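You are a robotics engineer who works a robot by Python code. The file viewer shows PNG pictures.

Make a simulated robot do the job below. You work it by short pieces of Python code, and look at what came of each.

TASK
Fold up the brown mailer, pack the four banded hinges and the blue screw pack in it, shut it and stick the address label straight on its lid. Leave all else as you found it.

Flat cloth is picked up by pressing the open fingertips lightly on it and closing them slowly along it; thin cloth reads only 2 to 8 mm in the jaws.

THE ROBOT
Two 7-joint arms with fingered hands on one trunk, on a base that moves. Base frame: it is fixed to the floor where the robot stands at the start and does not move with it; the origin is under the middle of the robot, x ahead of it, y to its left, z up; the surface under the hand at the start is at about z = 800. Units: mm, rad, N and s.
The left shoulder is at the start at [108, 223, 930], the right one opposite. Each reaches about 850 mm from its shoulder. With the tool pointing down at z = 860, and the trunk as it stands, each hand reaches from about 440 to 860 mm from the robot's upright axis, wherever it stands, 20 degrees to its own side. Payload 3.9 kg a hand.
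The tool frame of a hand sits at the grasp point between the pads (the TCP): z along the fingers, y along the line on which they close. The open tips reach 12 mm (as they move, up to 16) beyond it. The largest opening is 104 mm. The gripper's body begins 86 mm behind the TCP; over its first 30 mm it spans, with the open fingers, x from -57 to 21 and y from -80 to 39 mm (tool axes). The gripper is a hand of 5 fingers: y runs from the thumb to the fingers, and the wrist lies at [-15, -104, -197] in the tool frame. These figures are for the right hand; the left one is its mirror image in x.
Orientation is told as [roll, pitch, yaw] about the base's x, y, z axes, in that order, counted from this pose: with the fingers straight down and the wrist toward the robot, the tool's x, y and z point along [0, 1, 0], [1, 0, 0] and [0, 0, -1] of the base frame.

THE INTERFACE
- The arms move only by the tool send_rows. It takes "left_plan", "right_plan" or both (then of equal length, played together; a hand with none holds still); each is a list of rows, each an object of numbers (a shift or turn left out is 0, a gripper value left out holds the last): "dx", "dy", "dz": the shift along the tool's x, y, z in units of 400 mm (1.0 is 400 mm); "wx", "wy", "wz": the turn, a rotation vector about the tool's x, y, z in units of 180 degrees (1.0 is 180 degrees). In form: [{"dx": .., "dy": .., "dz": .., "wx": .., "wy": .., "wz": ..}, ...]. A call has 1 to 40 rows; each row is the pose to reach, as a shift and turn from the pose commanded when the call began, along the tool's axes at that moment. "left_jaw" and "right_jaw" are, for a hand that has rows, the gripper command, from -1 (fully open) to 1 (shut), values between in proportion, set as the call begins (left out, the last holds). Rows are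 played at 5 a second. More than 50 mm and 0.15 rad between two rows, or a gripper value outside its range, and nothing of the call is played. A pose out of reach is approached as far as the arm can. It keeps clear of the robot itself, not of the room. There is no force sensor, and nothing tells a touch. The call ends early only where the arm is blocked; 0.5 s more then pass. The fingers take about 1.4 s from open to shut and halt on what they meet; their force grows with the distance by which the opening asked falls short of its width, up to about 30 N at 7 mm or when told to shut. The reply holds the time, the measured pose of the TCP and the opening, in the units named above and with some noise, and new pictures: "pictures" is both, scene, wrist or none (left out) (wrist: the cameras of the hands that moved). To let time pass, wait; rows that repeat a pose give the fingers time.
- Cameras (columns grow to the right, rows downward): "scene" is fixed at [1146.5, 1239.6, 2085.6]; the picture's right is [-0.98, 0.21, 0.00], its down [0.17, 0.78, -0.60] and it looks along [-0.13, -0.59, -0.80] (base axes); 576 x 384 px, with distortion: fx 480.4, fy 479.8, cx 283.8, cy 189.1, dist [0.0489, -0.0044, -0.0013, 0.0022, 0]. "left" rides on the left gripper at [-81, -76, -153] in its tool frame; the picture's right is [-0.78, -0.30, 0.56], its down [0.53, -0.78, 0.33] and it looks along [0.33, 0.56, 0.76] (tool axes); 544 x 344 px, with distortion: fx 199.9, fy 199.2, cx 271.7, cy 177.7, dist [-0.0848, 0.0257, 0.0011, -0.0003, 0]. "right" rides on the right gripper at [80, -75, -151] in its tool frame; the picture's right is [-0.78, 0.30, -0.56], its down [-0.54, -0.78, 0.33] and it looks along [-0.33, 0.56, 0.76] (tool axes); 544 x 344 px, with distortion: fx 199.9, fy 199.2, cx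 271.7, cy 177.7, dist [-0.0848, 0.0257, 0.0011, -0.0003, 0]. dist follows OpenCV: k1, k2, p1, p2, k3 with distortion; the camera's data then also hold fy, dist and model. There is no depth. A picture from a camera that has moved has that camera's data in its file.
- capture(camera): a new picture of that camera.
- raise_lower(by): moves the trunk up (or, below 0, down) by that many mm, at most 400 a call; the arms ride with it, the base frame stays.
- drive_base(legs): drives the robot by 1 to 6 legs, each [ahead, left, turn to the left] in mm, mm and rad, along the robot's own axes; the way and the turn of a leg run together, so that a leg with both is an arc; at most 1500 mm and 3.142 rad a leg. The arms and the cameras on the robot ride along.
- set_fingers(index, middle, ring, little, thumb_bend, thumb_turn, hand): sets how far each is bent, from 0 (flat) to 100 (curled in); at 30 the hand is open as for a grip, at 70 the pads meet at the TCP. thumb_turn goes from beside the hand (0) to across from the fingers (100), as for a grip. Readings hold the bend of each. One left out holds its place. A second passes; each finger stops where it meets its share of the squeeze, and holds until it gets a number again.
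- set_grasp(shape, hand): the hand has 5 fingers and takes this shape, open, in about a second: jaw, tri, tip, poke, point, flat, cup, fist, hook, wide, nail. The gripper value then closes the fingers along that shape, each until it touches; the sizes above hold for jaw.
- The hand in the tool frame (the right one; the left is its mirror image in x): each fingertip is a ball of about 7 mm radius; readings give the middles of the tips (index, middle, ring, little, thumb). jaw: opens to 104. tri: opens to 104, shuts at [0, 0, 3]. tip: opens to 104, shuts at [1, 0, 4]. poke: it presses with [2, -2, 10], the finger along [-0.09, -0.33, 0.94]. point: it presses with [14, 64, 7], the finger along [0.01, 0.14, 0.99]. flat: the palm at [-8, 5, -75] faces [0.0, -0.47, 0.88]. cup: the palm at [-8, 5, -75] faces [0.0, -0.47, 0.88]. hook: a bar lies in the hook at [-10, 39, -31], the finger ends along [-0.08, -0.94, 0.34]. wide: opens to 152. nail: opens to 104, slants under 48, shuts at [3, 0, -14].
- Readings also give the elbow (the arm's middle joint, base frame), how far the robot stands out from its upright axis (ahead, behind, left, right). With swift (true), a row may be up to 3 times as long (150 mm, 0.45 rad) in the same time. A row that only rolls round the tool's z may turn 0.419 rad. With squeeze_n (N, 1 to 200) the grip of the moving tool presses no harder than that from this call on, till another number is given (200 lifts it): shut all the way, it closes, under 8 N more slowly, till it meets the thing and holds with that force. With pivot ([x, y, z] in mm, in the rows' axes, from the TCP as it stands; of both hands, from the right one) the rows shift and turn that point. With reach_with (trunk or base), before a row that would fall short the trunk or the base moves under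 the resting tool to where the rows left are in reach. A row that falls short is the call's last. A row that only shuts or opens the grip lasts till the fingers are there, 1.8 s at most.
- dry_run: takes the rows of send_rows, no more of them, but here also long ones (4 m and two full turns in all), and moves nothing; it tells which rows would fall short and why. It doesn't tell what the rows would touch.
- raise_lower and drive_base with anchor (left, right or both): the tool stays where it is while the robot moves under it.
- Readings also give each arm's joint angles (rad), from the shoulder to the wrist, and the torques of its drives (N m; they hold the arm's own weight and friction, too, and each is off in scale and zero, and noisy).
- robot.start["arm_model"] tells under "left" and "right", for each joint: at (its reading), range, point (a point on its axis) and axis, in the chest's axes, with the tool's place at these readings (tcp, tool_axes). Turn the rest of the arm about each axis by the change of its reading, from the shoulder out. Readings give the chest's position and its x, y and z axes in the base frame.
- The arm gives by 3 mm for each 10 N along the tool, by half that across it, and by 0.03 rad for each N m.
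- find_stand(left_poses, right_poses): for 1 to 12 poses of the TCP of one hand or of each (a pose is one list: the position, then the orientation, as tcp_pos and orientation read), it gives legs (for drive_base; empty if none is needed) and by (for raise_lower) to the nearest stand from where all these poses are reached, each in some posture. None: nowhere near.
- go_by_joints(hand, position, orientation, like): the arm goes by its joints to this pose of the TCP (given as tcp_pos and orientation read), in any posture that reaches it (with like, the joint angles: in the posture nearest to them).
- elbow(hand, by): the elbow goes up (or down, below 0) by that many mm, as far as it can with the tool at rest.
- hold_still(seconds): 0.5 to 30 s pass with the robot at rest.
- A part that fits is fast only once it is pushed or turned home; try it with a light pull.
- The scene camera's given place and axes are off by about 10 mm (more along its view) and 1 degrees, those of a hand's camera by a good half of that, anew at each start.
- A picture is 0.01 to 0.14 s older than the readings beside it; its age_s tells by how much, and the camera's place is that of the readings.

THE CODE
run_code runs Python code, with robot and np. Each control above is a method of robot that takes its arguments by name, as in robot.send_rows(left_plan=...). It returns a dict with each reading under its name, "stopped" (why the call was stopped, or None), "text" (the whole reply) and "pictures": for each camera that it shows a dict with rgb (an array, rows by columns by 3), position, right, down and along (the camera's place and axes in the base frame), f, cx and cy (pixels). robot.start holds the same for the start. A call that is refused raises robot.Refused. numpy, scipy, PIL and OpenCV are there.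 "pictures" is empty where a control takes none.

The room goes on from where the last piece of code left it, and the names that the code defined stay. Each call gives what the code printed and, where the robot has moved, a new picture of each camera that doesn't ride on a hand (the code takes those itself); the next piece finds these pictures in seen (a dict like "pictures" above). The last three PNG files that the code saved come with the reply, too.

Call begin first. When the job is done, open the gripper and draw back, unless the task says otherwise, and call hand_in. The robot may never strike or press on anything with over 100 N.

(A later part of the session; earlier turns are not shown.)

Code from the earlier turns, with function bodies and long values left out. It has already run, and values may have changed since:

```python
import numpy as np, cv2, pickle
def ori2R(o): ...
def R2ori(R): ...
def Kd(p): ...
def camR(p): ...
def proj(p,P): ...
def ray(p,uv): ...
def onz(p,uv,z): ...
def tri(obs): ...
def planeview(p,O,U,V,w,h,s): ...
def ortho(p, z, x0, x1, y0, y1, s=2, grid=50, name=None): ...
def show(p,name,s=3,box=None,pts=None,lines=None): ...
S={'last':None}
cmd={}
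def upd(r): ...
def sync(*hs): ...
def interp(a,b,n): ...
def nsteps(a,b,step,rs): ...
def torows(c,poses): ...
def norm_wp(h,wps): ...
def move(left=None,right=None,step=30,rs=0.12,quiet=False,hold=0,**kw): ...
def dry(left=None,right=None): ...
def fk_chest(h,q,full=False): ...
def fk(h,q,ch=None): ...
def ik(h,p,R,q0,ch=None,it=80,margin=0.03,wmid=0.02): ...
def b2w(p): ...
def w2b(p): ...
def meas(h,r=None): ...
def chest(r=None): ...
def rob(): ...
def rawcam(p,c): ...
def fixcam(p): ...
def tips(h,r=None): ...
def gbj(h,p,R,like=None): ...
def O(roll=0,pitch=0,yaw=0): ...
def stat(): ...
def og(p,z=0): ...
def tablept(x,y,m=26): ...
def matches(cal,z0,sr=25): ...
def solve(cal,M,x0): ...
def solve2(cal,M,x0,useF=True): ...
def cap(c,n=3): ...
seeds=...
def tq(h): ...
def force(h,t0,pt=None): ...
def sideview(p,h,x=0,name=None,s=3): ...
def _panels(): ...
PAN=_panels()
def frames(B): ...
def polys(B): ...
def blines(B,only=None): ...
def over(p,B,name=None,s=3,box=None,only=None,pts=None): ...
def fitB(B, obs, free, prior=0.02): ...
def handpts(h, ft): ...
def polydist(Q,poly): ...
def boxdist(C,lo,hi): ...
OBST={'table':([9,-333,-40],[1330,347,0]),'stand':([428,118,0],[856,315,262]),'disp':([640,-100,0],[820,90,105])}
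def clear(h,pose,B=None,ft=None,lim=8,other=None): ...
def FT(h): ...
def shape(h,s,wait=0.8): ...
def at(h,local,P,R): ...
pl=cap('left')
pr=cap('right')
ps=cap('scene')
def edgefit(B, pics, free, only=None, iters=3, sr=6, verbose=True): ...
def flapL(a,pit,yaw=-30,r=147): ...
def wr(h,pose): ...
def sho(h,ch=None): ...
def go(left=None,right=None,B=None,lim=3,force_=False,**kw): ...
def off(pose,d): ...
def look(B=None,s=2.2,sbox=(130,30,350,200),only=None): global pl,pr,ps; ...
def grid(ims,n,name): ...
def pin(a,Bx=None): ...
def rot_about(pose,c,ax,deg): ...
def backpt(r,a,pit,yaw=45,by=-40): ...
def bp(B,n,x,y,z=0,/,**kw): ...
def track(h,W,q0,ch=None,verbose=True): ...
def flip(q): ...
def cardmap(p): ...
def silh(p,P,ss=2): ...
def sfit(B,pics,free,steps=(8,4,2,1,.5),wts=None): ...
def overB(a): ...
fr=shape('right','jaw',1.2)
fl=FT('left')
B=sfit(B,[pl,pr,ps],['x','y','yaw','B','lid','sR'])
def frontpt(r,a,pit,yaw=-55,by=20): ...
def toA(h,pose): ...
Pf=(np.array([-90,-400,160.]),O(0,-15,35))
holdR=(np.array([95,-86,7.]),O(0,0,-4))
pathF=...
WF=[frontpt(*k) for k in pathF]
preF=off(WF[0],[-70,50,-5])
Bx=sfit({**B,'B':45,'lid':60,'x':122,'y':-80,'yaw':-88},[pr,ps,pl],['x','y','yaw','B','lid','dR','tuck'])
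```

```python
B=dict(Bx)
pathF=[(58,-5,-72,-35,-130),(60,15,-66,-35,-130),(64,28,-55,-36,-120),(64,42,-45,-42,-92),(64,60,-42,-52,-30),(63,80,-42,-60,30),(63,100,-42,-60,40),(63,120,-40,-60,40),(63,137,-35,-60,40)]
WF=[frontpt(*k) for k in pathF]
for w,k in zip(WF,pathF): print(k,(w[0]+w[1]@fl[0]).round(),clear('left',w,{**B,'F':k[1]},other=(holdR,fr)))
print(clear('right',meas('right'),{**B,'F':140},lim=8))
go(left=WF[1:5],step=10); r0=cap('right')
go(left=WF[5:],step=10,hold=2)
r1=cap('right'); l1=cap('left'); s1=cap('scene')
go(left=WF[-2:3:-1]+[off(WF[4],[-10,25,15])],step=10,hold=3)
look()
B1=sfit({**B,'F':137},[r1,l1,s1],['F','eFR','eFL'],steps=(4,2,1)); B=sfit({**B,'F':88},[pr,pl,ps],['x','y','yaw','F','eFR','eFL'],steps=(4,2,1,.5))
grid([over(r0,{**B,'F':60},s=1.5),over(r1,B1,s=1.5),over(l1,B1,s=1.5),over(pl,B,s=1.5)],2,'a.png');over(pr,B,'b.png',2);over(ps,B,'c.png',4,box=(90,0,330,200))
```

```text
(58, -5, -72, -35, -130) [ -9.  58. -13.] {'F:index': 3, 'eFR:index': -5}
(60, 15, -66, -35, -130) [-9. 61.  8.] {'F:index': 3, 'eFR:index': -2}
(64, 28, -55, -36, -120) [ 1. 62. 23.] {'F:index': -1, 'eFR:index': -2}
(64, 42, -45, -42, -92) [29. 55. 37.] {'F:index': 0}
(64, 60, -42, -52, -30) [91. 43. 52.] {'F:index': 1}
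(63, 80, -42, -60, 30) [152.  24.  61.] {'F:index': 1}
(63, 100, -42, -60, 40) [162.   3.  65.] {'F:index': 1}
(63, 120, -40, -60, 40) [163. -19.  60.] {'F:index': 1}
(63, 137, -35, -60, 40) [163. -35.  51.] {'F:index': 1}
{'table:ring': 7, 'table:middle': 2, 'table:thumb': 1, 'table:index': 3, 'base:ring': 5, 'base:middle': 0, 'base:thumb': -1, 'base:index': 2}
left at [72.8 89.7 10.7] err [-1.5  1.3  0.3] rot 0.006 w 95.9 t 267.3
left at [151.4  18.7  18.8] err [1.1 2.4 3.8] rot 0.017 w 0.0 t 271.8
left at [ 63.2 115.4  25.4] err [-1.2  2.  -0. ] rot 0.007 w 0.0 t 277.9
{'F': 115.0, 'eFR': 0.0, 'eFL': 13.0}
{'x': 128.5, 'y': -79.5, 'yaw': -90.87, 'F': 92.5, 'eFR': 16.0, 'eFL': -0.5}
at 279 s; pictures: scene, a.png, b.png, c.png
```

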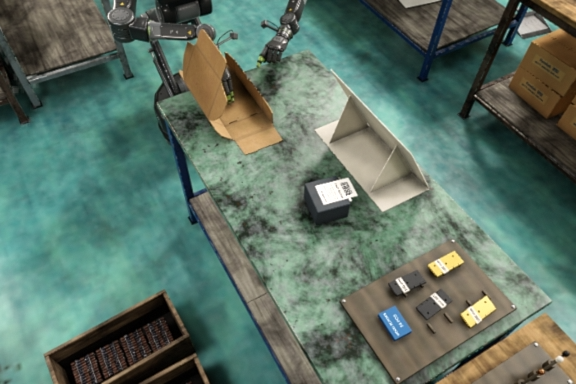

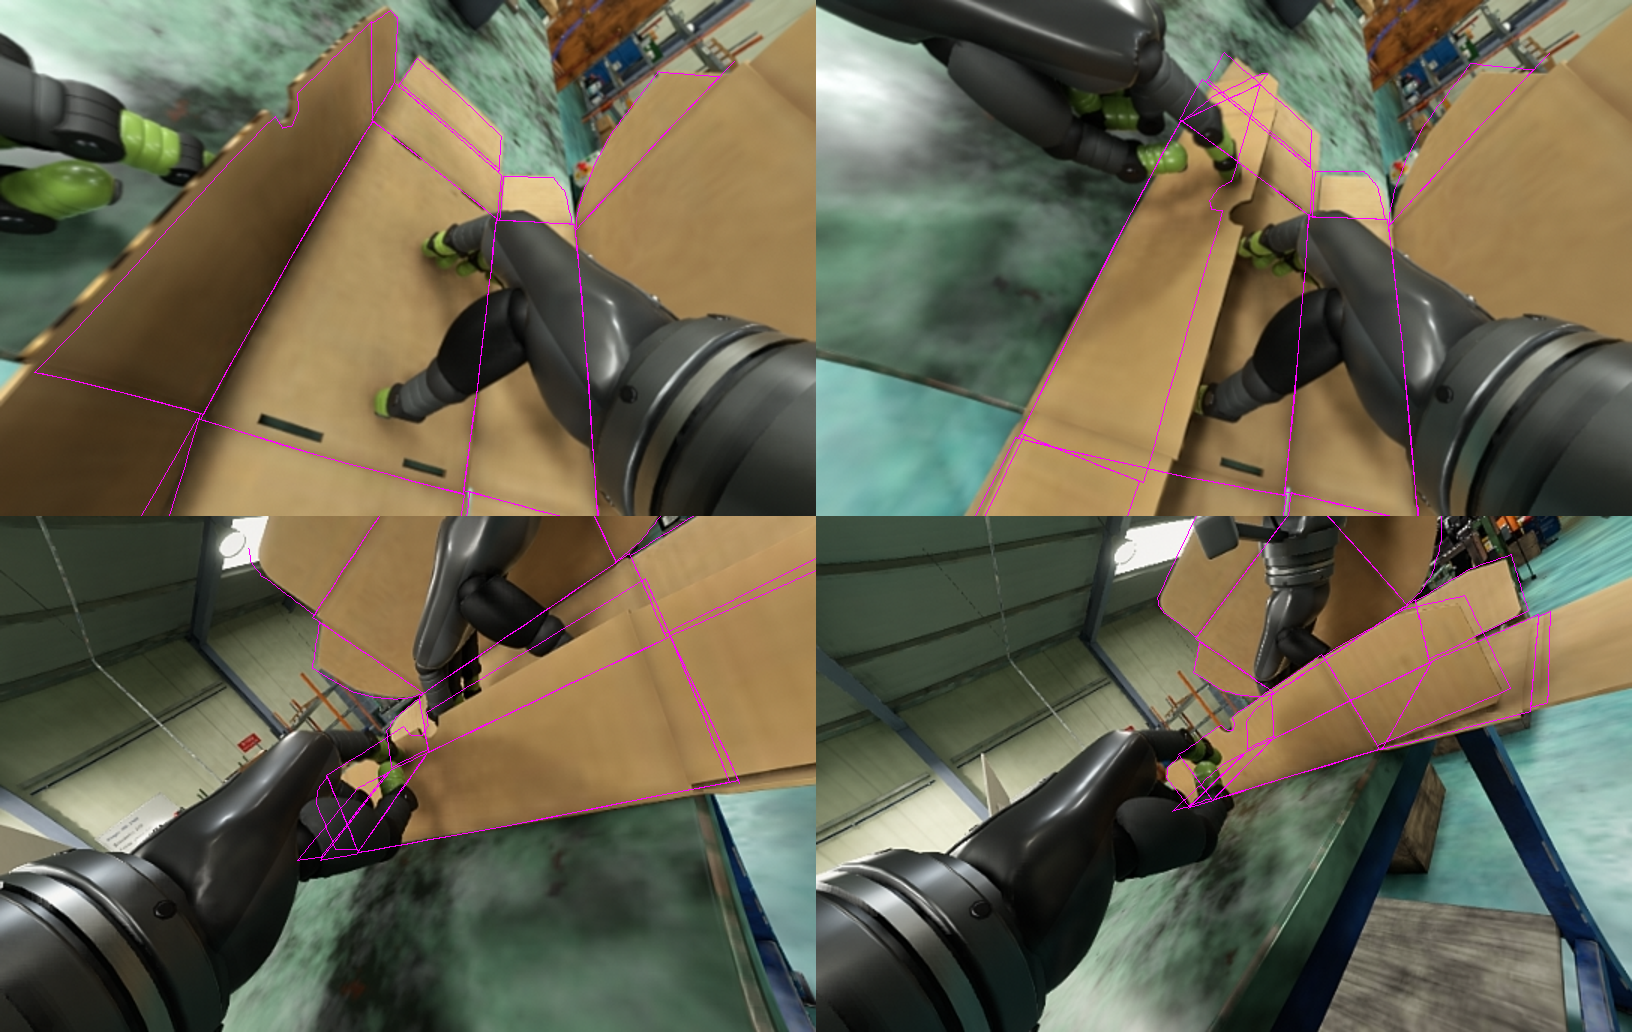

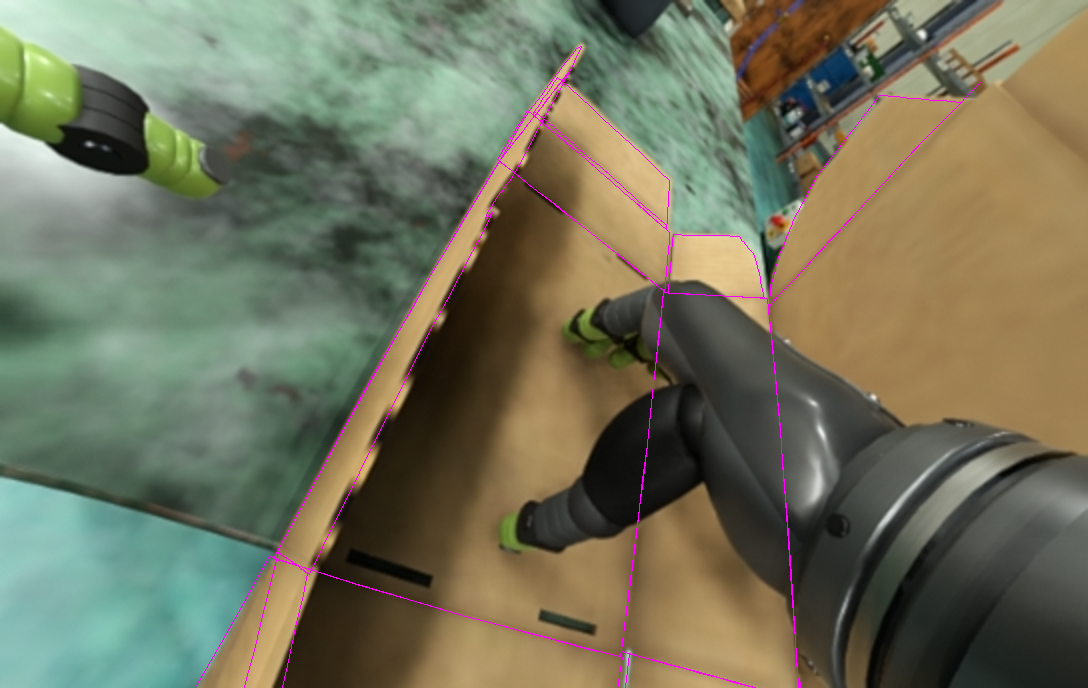

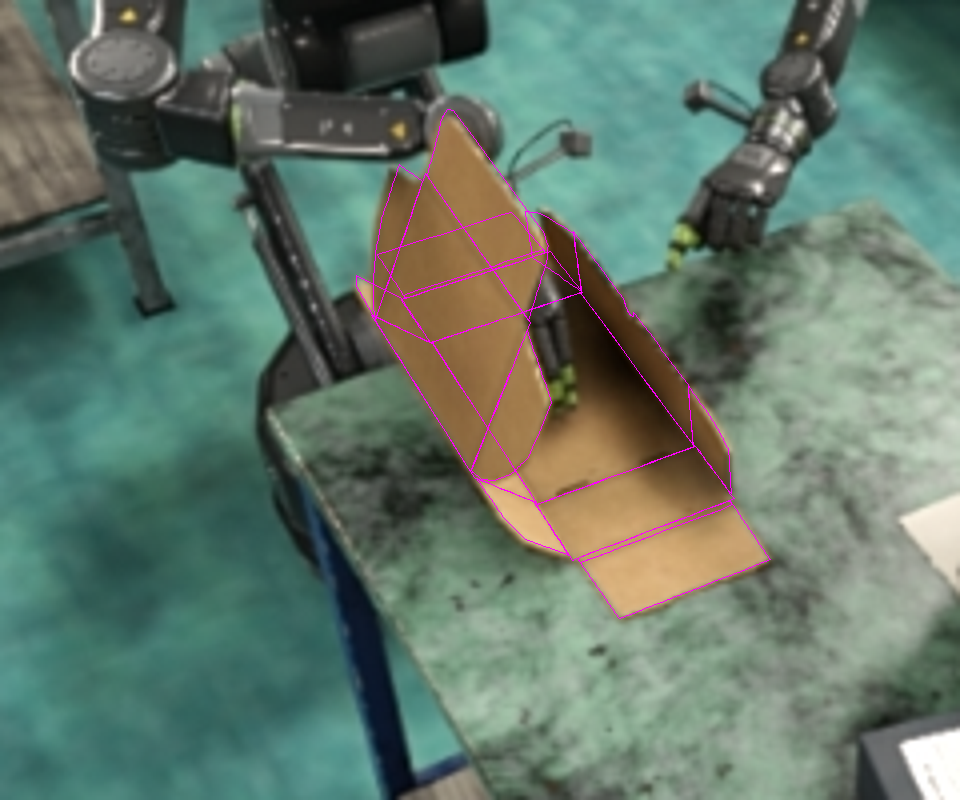

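```python
lib8=r'''
def armpts(h,pose,q0):
    q,e,er,pts=ik(h,pose[0],pose[1],q0,wmid=0.004,it=40)
    C=[pts[5]]+[pts[5]+(pts[3]-pts[5])*t for t in np.linspace(.15,1,7)]+[pts[3]+(pts[1]-pts[3])*t for t in (.25,.5,.75)]
    return q,np.array(C),np.array([50]+[42]*6+[52]+[48]*3,float)
def armclear(h,pose,B,q0=None,lim=10,other=None):
    q,C,Rr=armpts(h,pose,S['last'][h+'_joint angles'] if q0 is None else q0); out={}
    for n,(lo,hi) in OBST.items():
        v=(boxdist(C,lo,hi)-Rr).min()
        if v<lim: out[n+':arm']=round(float(v))
    if B is not None:
        F=frames(B)
        for n in PAN:
            v=(polydist((C-F[n][1])@F[n][0],PAN[n][3])-Rr).min()
            if v<lim: out[n+':arm']=round(float(v))
    return q,out
def check(left=None,right=None,B=None,lim=3,alim=8):
    W={h:norm_wp(h,w) for h,w in (('left',left),('right',right)) if w is not None}
    n=max(map(len,W.values())); cur=dict(cmd); worst={}; Q={h:S['last'][h+'_joint angles'] for h in W}
    for i in range(n):
        nx={h:(W[h][min(i,len(W[h])-1)] if h in W else cur[h]) for h in cur}
        k=max(nsteps(cur[h],nx[h],12,.08) for h in cur); P={h:interp(cur[h],nx[h],k) for h in cur}
        Bi=B[i] if isinstance(B,list) else B
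        for j in range(k):
            for h in W:
                o='left' if h=='right' else 'right'
                d=clear(h,P[h][j],Bi,lim=lim,other=(P[o][j],None))
                if j%2==(k-1)%2: Q[h],d2=armclear(h,P[h][j],Bi,Q[h],alim); d.update(d2)
                for key,v in d.items():
                    if v<worst.get((h[0],i,key),99): worst[(h[0],i,key)]=v
        cur=nx
    return worst
def go(left=None,right=None,B=None,lim=3,ok=(),**kw):
    W={h:norm_wp(h,w) for h,w in (('left',left),('right',right)) if w is not None}; n=max(map(len,W.values()))
    t=dry(**{h:W[h]+[W[h][-1]]*(n-len(W[h])) for h in W})
    if 'fall short' in t:
        for h in W: print(h,[int(np.linalg.norm(wr(h,w)-sho(h))) for w in W[h]],S['last'][h+'_joint angles'])
        raise RuntimeError([l for l in t.split('\n') if 'fall short' in l])
    if B is not None:
        worst={k:v for k,v in check(left,right,B,lim).items() if not any(o in k[2] for o in ok)}
        if worst: raise RuntimeError('clearance '+str(worst))
    r=move(left=left,right=right,**kw)
    if not S['ok']: raise RuntimeError('move stopped')
    return r
'''
open('lib8.py','w').write(lib8); exec(lib8)
go(left=([20,210,130],O(0,-25,-45)),step=30)
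go(right=[([95,-80,40],None),([90,-60,75],O(0,0,-12))],step=10)
s1=cap('scene')
go(right=[([80,-40,110],O(0,0,-15))],step=10)
look(); B=sfit({**B,'B':77,'lid':35,'dR':3},[pr,pl,ps],['x','y','yaw','B','lid','dR','F','eFR'])
over(pl,B,'a.png',2);over(pr,B,'b.png',2);over(ps,B,'c.png',4,box=(90,0,330,200)); print(armclear('right',meas('right'),B,lim=30)[1])
```

```text
left at [ 19.5 211.4 129.7] err [-0.5  1.4 -0.3] rot 0.005 w 0.0 t 283.1
right at [ 88.3 -58.   72.8] err [-1.7  2.  -2.2] rot 0.003 w 98.3 t 285.6
right at [ 78.  -40.2 107.7] err [-2.  -0.2 -2.3] rot 0.007 w 98.3 t 287.7
{'x': 133.0, 'y': -79.5, 'yaw': -90.87, 'B': 55.0, 'lid': 55.5, 'dR': 1.0, 'F': 92.5, 'eFR': 16.0}
{}
at 288 s; pictures: scene, a.png, b.png, c.png
```

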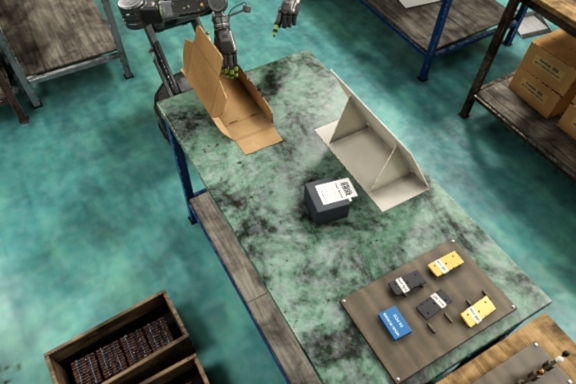

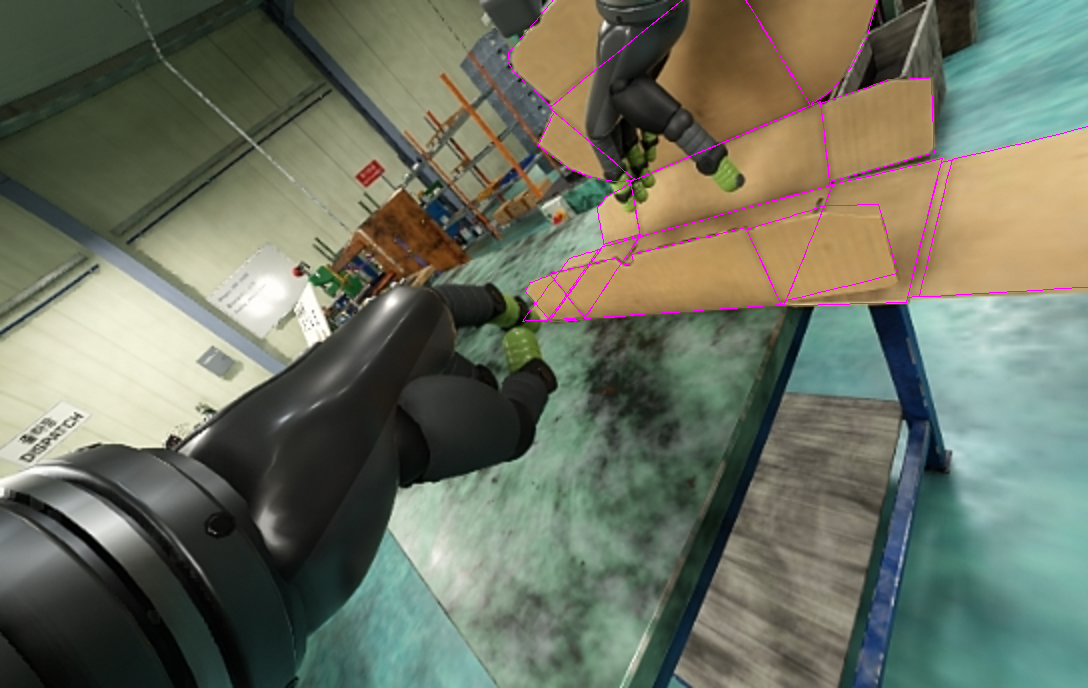

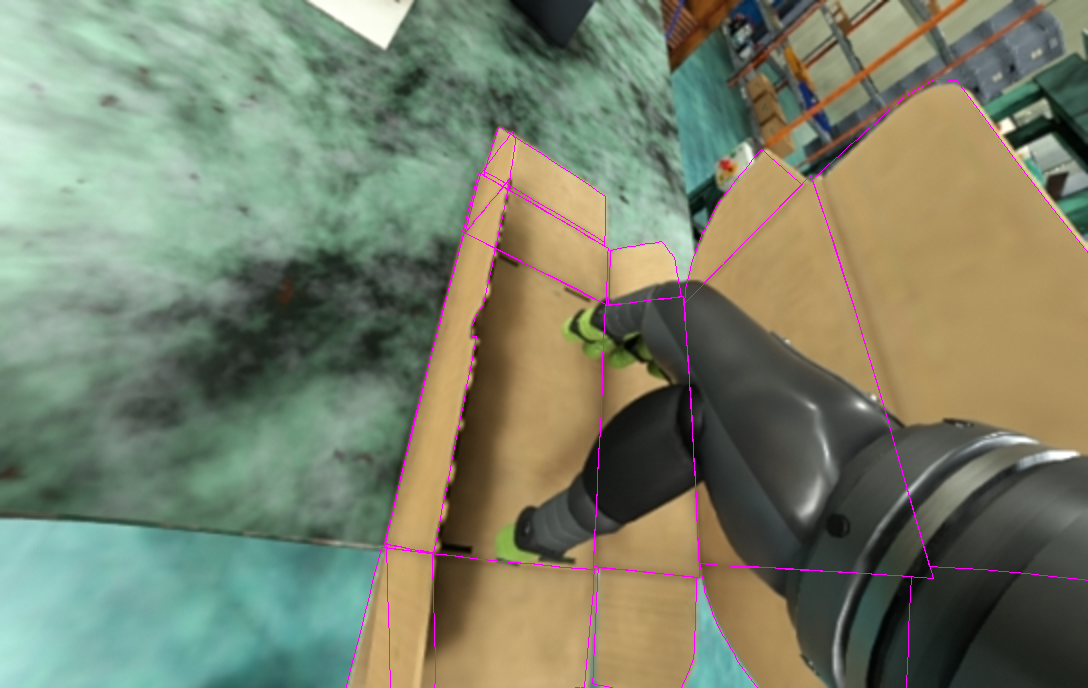

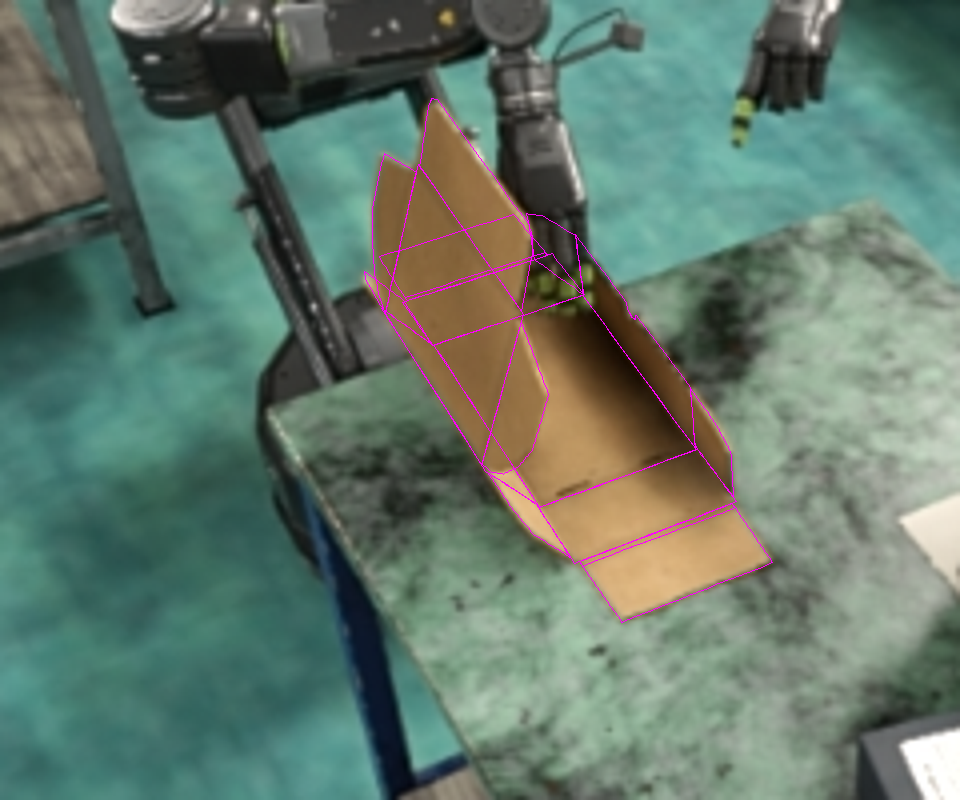

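```python
go(right=[([-130,-60,130],O(0,0,0)),([-130,-330,130],O(0,-10,25)),([-20,-400,130],O(0,-25,50))],B=B,step=30)
upd(robot.drive_base(legs=[[90,0,0]])); sync()
fr=shape('right','point',1.2); stat()
holdL=at('left',fl[0],[100,-60,4],O(0,33,-85))
print(clear('left',holdL,{**B,'B':138,'lid':-42},lim=15),armclear('left',holdL,{**B,'B':138,'lid':-42},seeds['left']['A'],lim=20))
print(clear('left',holdL,B,lim=15))
print(dry(left=[([100,150,170],O(0,0,-60)),off(holdL,[0,30,110]),off(holdL,[0,0,20])]))
def backpt(r,a,pit,yaw=45,by=-40): return at('right',fr[0],bp(B,'B',81.5+r,by,-9,B=a),O(0,pit,yaw))
WB=[backpt(62,a,p_,62,-30) for a,p_ in ((48,-42),(60,-40),(75,-35),(90,-35),(105,-35),(120,-35),(130,-35),(139,-35))]
print(check(right=[off(WB[0],[0,-30,10])],B=B)); print(dry(right=[off(WB[0],[0,-30,10])]+WB))
print(clear('right',WB[-1],{**B,'B':138,'lid':-44}),clear('right',WB[0],B),clear('right',WB[3],{**B,'B':90,'lid':15}))
```

```text
right at [ -21.  -400.1  126.6] err [-1.  -0.1 -3.4] rot 0.004 w 98.3 t 293.2
left [108.8 207.5 130.9] [  0.1 -24.9 -45. ] point 0.0 [29.0, 100.0, 100.0, 100.0, 99.0, 87.0] q [2.477, 1.033, -2.485, 1.909, -0.709, 0.183, 2.499] elbow [-243.  508.  365.]
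right [  68.  -401.9  125.7] [  0.3 -25.1  50. ] point 0.1 [29.0, 100.0, 100.0, 100.0, 99.0, 87.0] q [1.665, 1.463, -1.464, 1.496, 2.496, -0.969, -1.14] elbow [-337. -536.  253.]
robot [-445.119   10.965    0.001] chest [-428.   11.  260.] tilt 0.164 [-177.0, 214.0] t 297.8
{'table:index': -4, 'base:index': -6, 'F:thumb': 9, 'lid:palm': 13} (array([ 1.68185188, -0.00449825, -1.44302878,  0.95671174,  1.491049  , -1.58407182, -0.52317289]), {'tuck:arm': 9})
{'table:index': -4, 'base:index': -6, 'F:thumb': 9}
every row is in reach
left fingertips at the last pose, as now bent (base frame): [[1018.0, -207.0, 823.0], [984.0, -195.0, 909.0], [979.0, -181.0, 916.0], [977.0, -169.0, 919.0], [1009.0, -214.0, 863.0]]
{}
every row is in reach
right fingertips at the last pose, as now bent (base frame): [[1077.0, -185.0, 847.0], [1169.0, -179.0, 859.0], [1177.0, -165.0, 862.0], [1181.0, -154.0, 865.0], [1115.0, -196.0, 855.0]]
{'B:index': 0} {} {'B:index': 1}
at 298 s; pictures: scene
```

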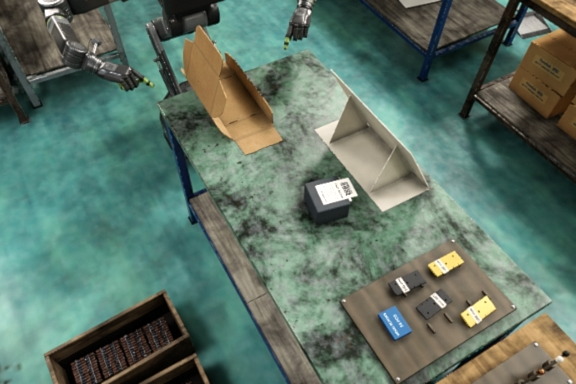

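```python
holdL=at('left',fl[0],[100,-68,5],O(0,33,-85))
Pm=(np.array([90,170,190.]),O(0,0,-60))
go(left=Pm,step=30); print(S['last']['left_joint angles'])
if S['last']['left_joint angles'][5]>0: toA('left',Pm)
go(left=[off(holdL,[0,40,120]),off(holdL,[0,0,60]),off(holdL,[0,0,15])],B=B,step=25)
t0=tq('left'); go(left=holdL,step=5); print(tips('left')[0],force('left',t0,tips('left')[0]))
go(right=[off(WB[0],[0,-30,10])],B=B,step=30)
go(right=WB[:5],step=10)
look(); B1=sfit({**B,'B':105,'lid':-5},[pr,ps],['x','y','yaw','B','lid','tuck'])
over(pl,B1,'a.png',2);over(pr,B1,'b.png',2);over(ps,B1,'c.png',4,box=(90,0,330,200))
```

```text
left at [ 89.1 172.7 188.7] err [-0.9  2.7 -1.3] rot 0.005 w 0.0 t 300.1
[2.531, 0.731, -2.314, 1.648, -0.703, 0.824, 2.608]
left gbj None [ 90.3 168.9 190.5] [1.71, 0.805, -1.094, 1.639, 1.71, -1.396, -0.185]
left at [109.7 -13.3  53.4] err [-0.2  1.6 -0.5] rot 0.009 w 95.9 t 307.9
left at [109.5 -15.8  43.2] err [-0.4 -0.9  4.3] rot 0.017 w 95.9 t 309.0
[100.9464623  -66.34509684  10.28655086] [-0.71223334  0.08775201 11.70125603]
right at [  91.9 -286.    13.1] err [ 1.3 -0.4 -0.5] rot 0.004 w 0.1 t 310.7
right at [  91.3 -204.4   31.6] err [ 1.9 -0.5 -0.1] rot 0.003 w 96.2 t 313.7
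{'x': 133.0, 'y': -81.5, 'yaw': -90.0, 'B': 112.5, 'lid': -6.25, 'tuck': 6.0}
at 314 s; pictures: scene, a.png, b.png, c.png
```

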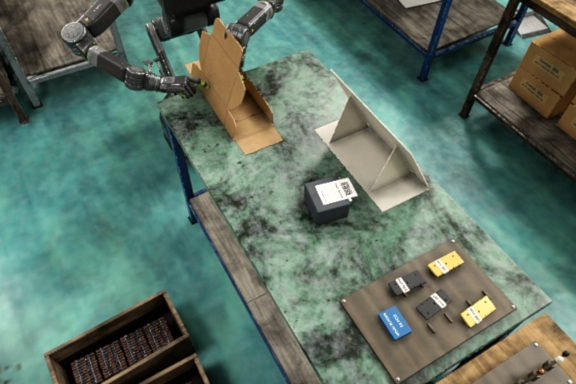

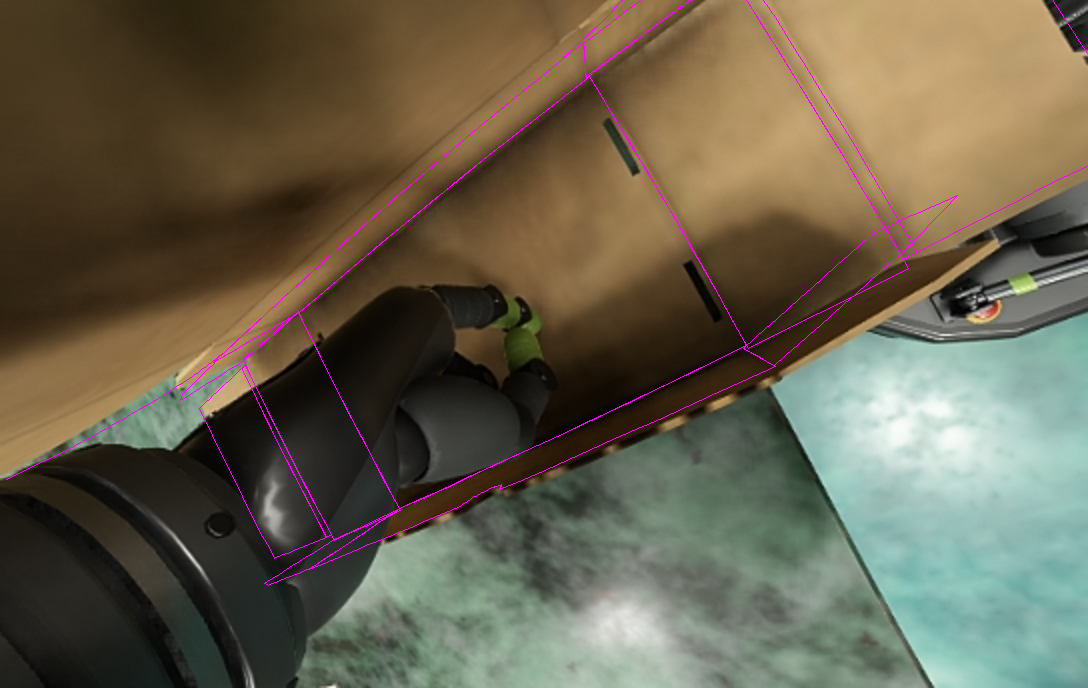

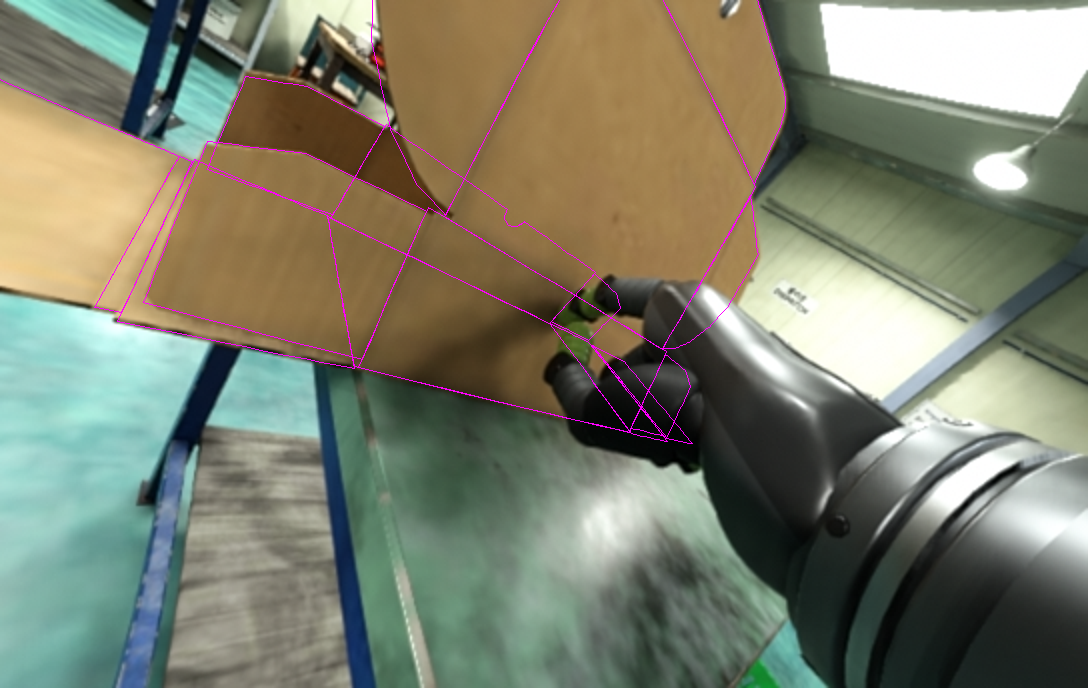

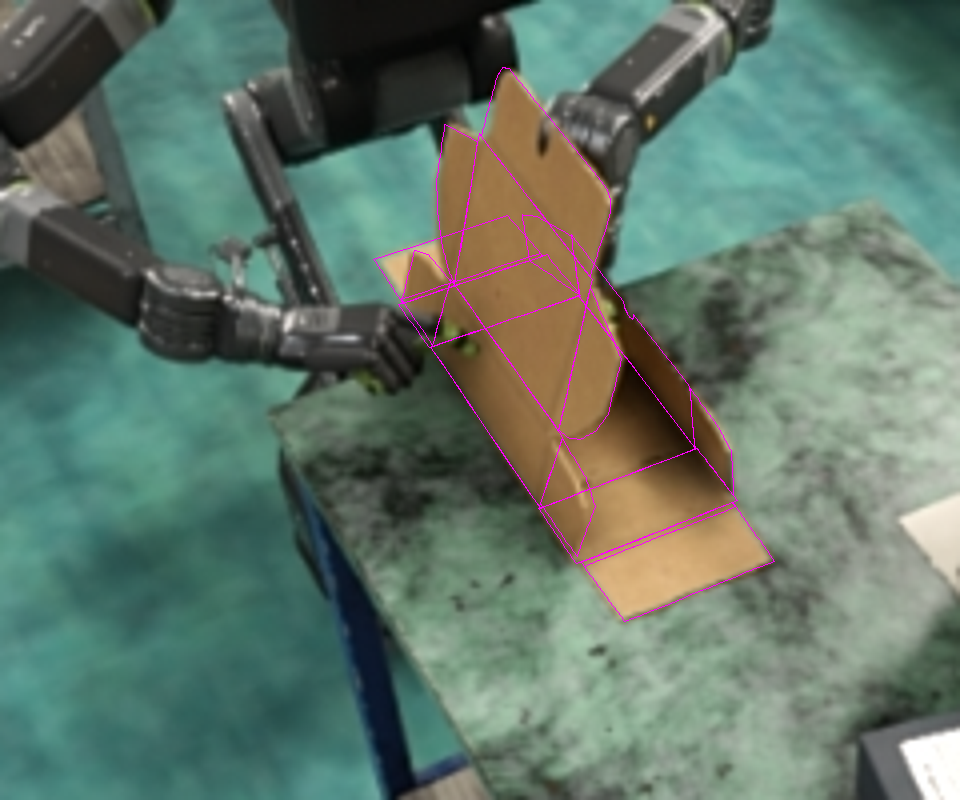

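```python
B.update(x=133,y=-81,yaw=-90.2)
WB=[backpt(62,a,p_,62,-30) for a,p_ in ((48,-42),(60,-40),(75,-35),(90,-35),(105,-35),(120,-35),(130,-35),(139,-35))]
go(right=WB[5:],step=8,hold=2)
r1=cap('right'); s1=cap('scene'); B1=sfit({**B,'B':139,'lid':-40},[r1,s1],['B','lid','tuck'])
go(right=WB[-2:1:-1]+[off(WB[2],[0,-35,5])],step=10,hold=3)
look(); B=sfit({**B,'B':90,'lid':-10},[pr,ps,pl],['x','y','yaw','B','lid','tuck'])
grid([over(r1,B1,s=1.5),over(s1,B1,s=3,box=(90,0,330,200))],2,'a.png');over(pr,B,'b.png',2);over(ps,B,'c.png',4,box=(90,0,330,200))
```

```text
right at [  91.  -174.    19.1] err [ 0.5 -1.8  2.1] rot 0.011 w 0.0 t 315.9
{'B': 131.5, 'lid': -29.75, 'tuck': 1.5}
right at [  90.8 -272.3   31.8] err [ 0.6  0.5 -0.3] rot 0.006 w 0.0 t 319.2
{'x': 133.5, 'y': -78.5, 'yaw': -91.2, 'B': 88.0, 'lid': -6.5, 'tuck': 2.0}
at 319 s; pictures: scene, a.png, b.png, c.png
```

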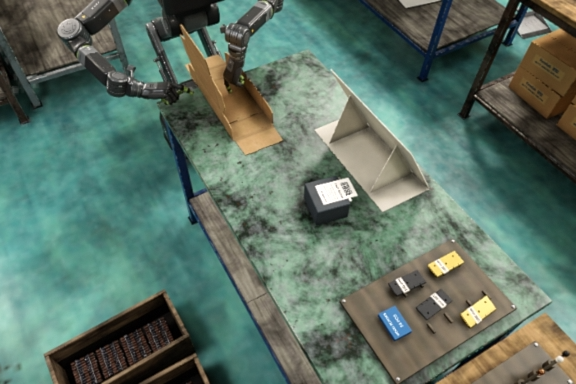

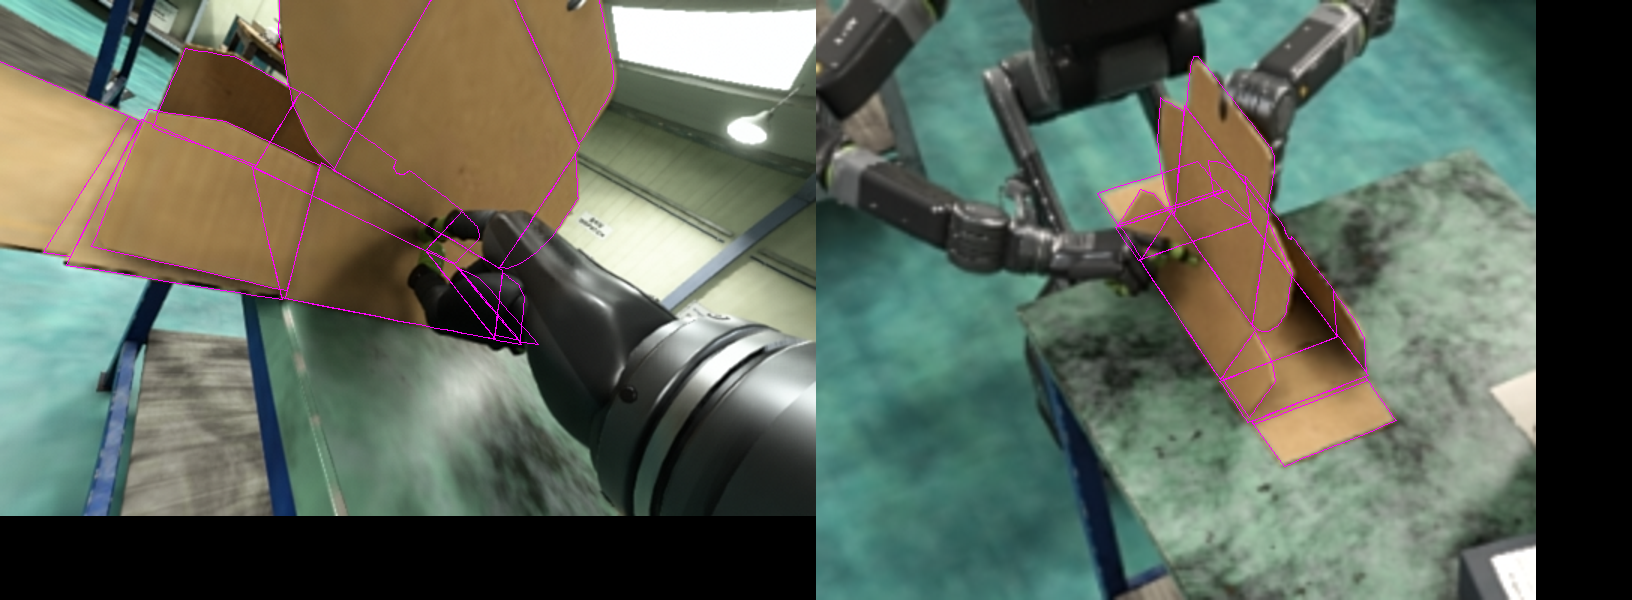

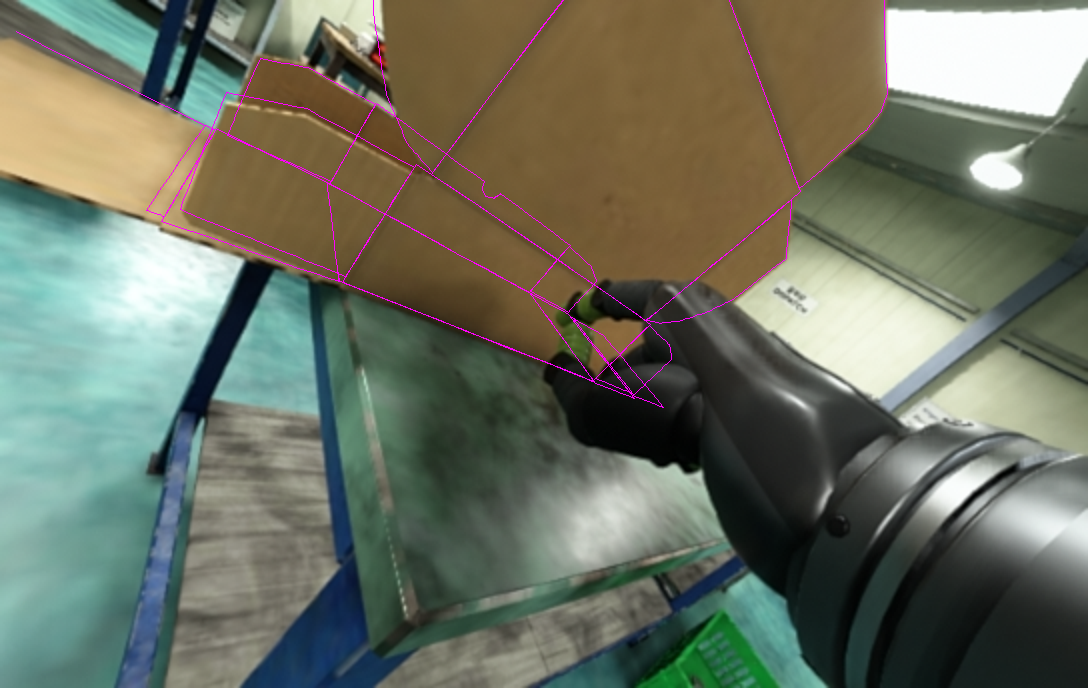

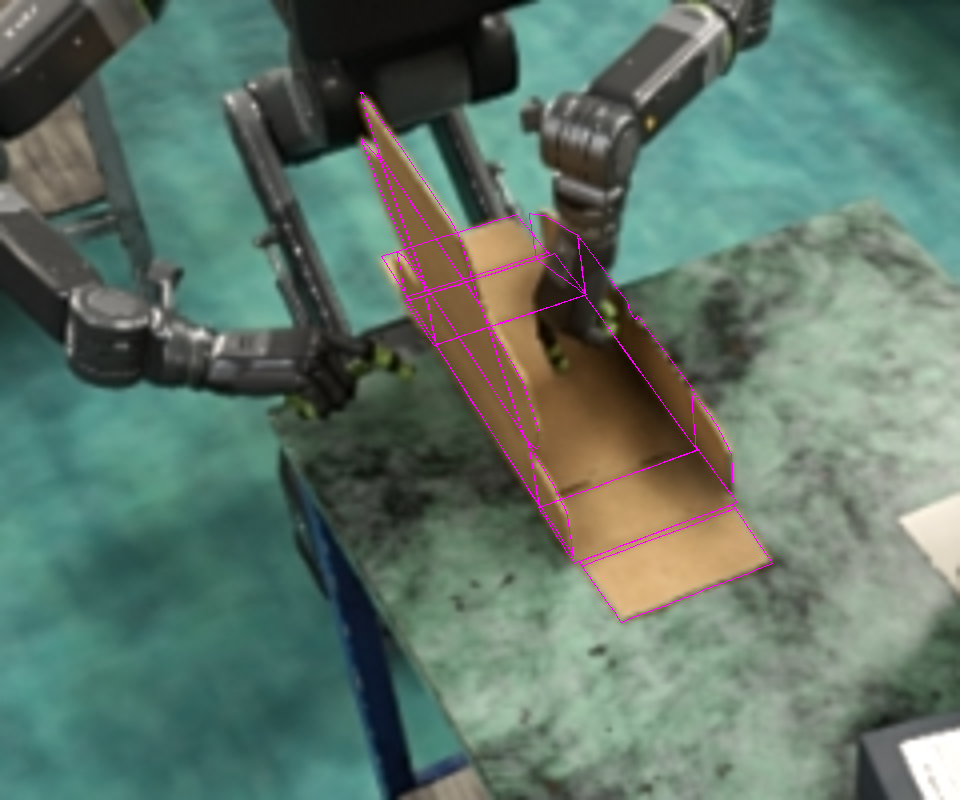

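```python
B.update(x=133.5,y=-79.5,yaw=-90.8)
WB=[backpt(62,a,p_,62,-30) for a,p_ in ((75,-35),(90,-35),(105,-35),(120,-35),(130,-35),(138,-35),(143,-35))]
go(right=WB,step=10,hold=2)
r1=cap('right'); s1=cap('scene'); B1=sfit({**B,'B':139,'lid':-40},[r1,s1],['B','lid','tuck'])
go(right=WB[-2::-1]+[off(WB[0],[0,-35,5])],step=10,hold=3)
go(right=([-60,-300,60],O(0,-35,40)),B=B,step=25,hold=1)
look(); B=sfit({**B,'B':90,'lid':-10},[pr,ps,pl],['x','y','yaw','B','lid','tuck','eBR','eFR','F','sR'])
over(pl,B,'a.png',2);over(pr,B,'b.png',2.5);over(ps,B,'c.png',4,box=(90,0,330,200))
```

```text
right at [  90.7 -170.3   16.8] err [ 0.1 -3.1  2.8] rot 0.016 w 0.0 t 322.9
{'B': 134.0, 'lid': -33.5, 'tuck': 1.5}
right at [  90.3 -271.5   32.7] err [ 0.7 -0.5  0.6] rot 0.004 w 95.8 t 326.4
right at [ -59.  -301.1   58.6] err [ 1.  -1.1 -1.4] rot 0.003 w 95.8 t 329.6
{'x': 132.0, 'y': -79.75, 'yaw': -90.8, 'B': 98.5, 'lid': -9.25, 'tuck': -1.5, 'eBR': 16.0, 'eFR': 5.5, 'F': 92.0, 'sR': -3.5}
at 330 s; pictures: scene, a.png, b.png, c.png
```

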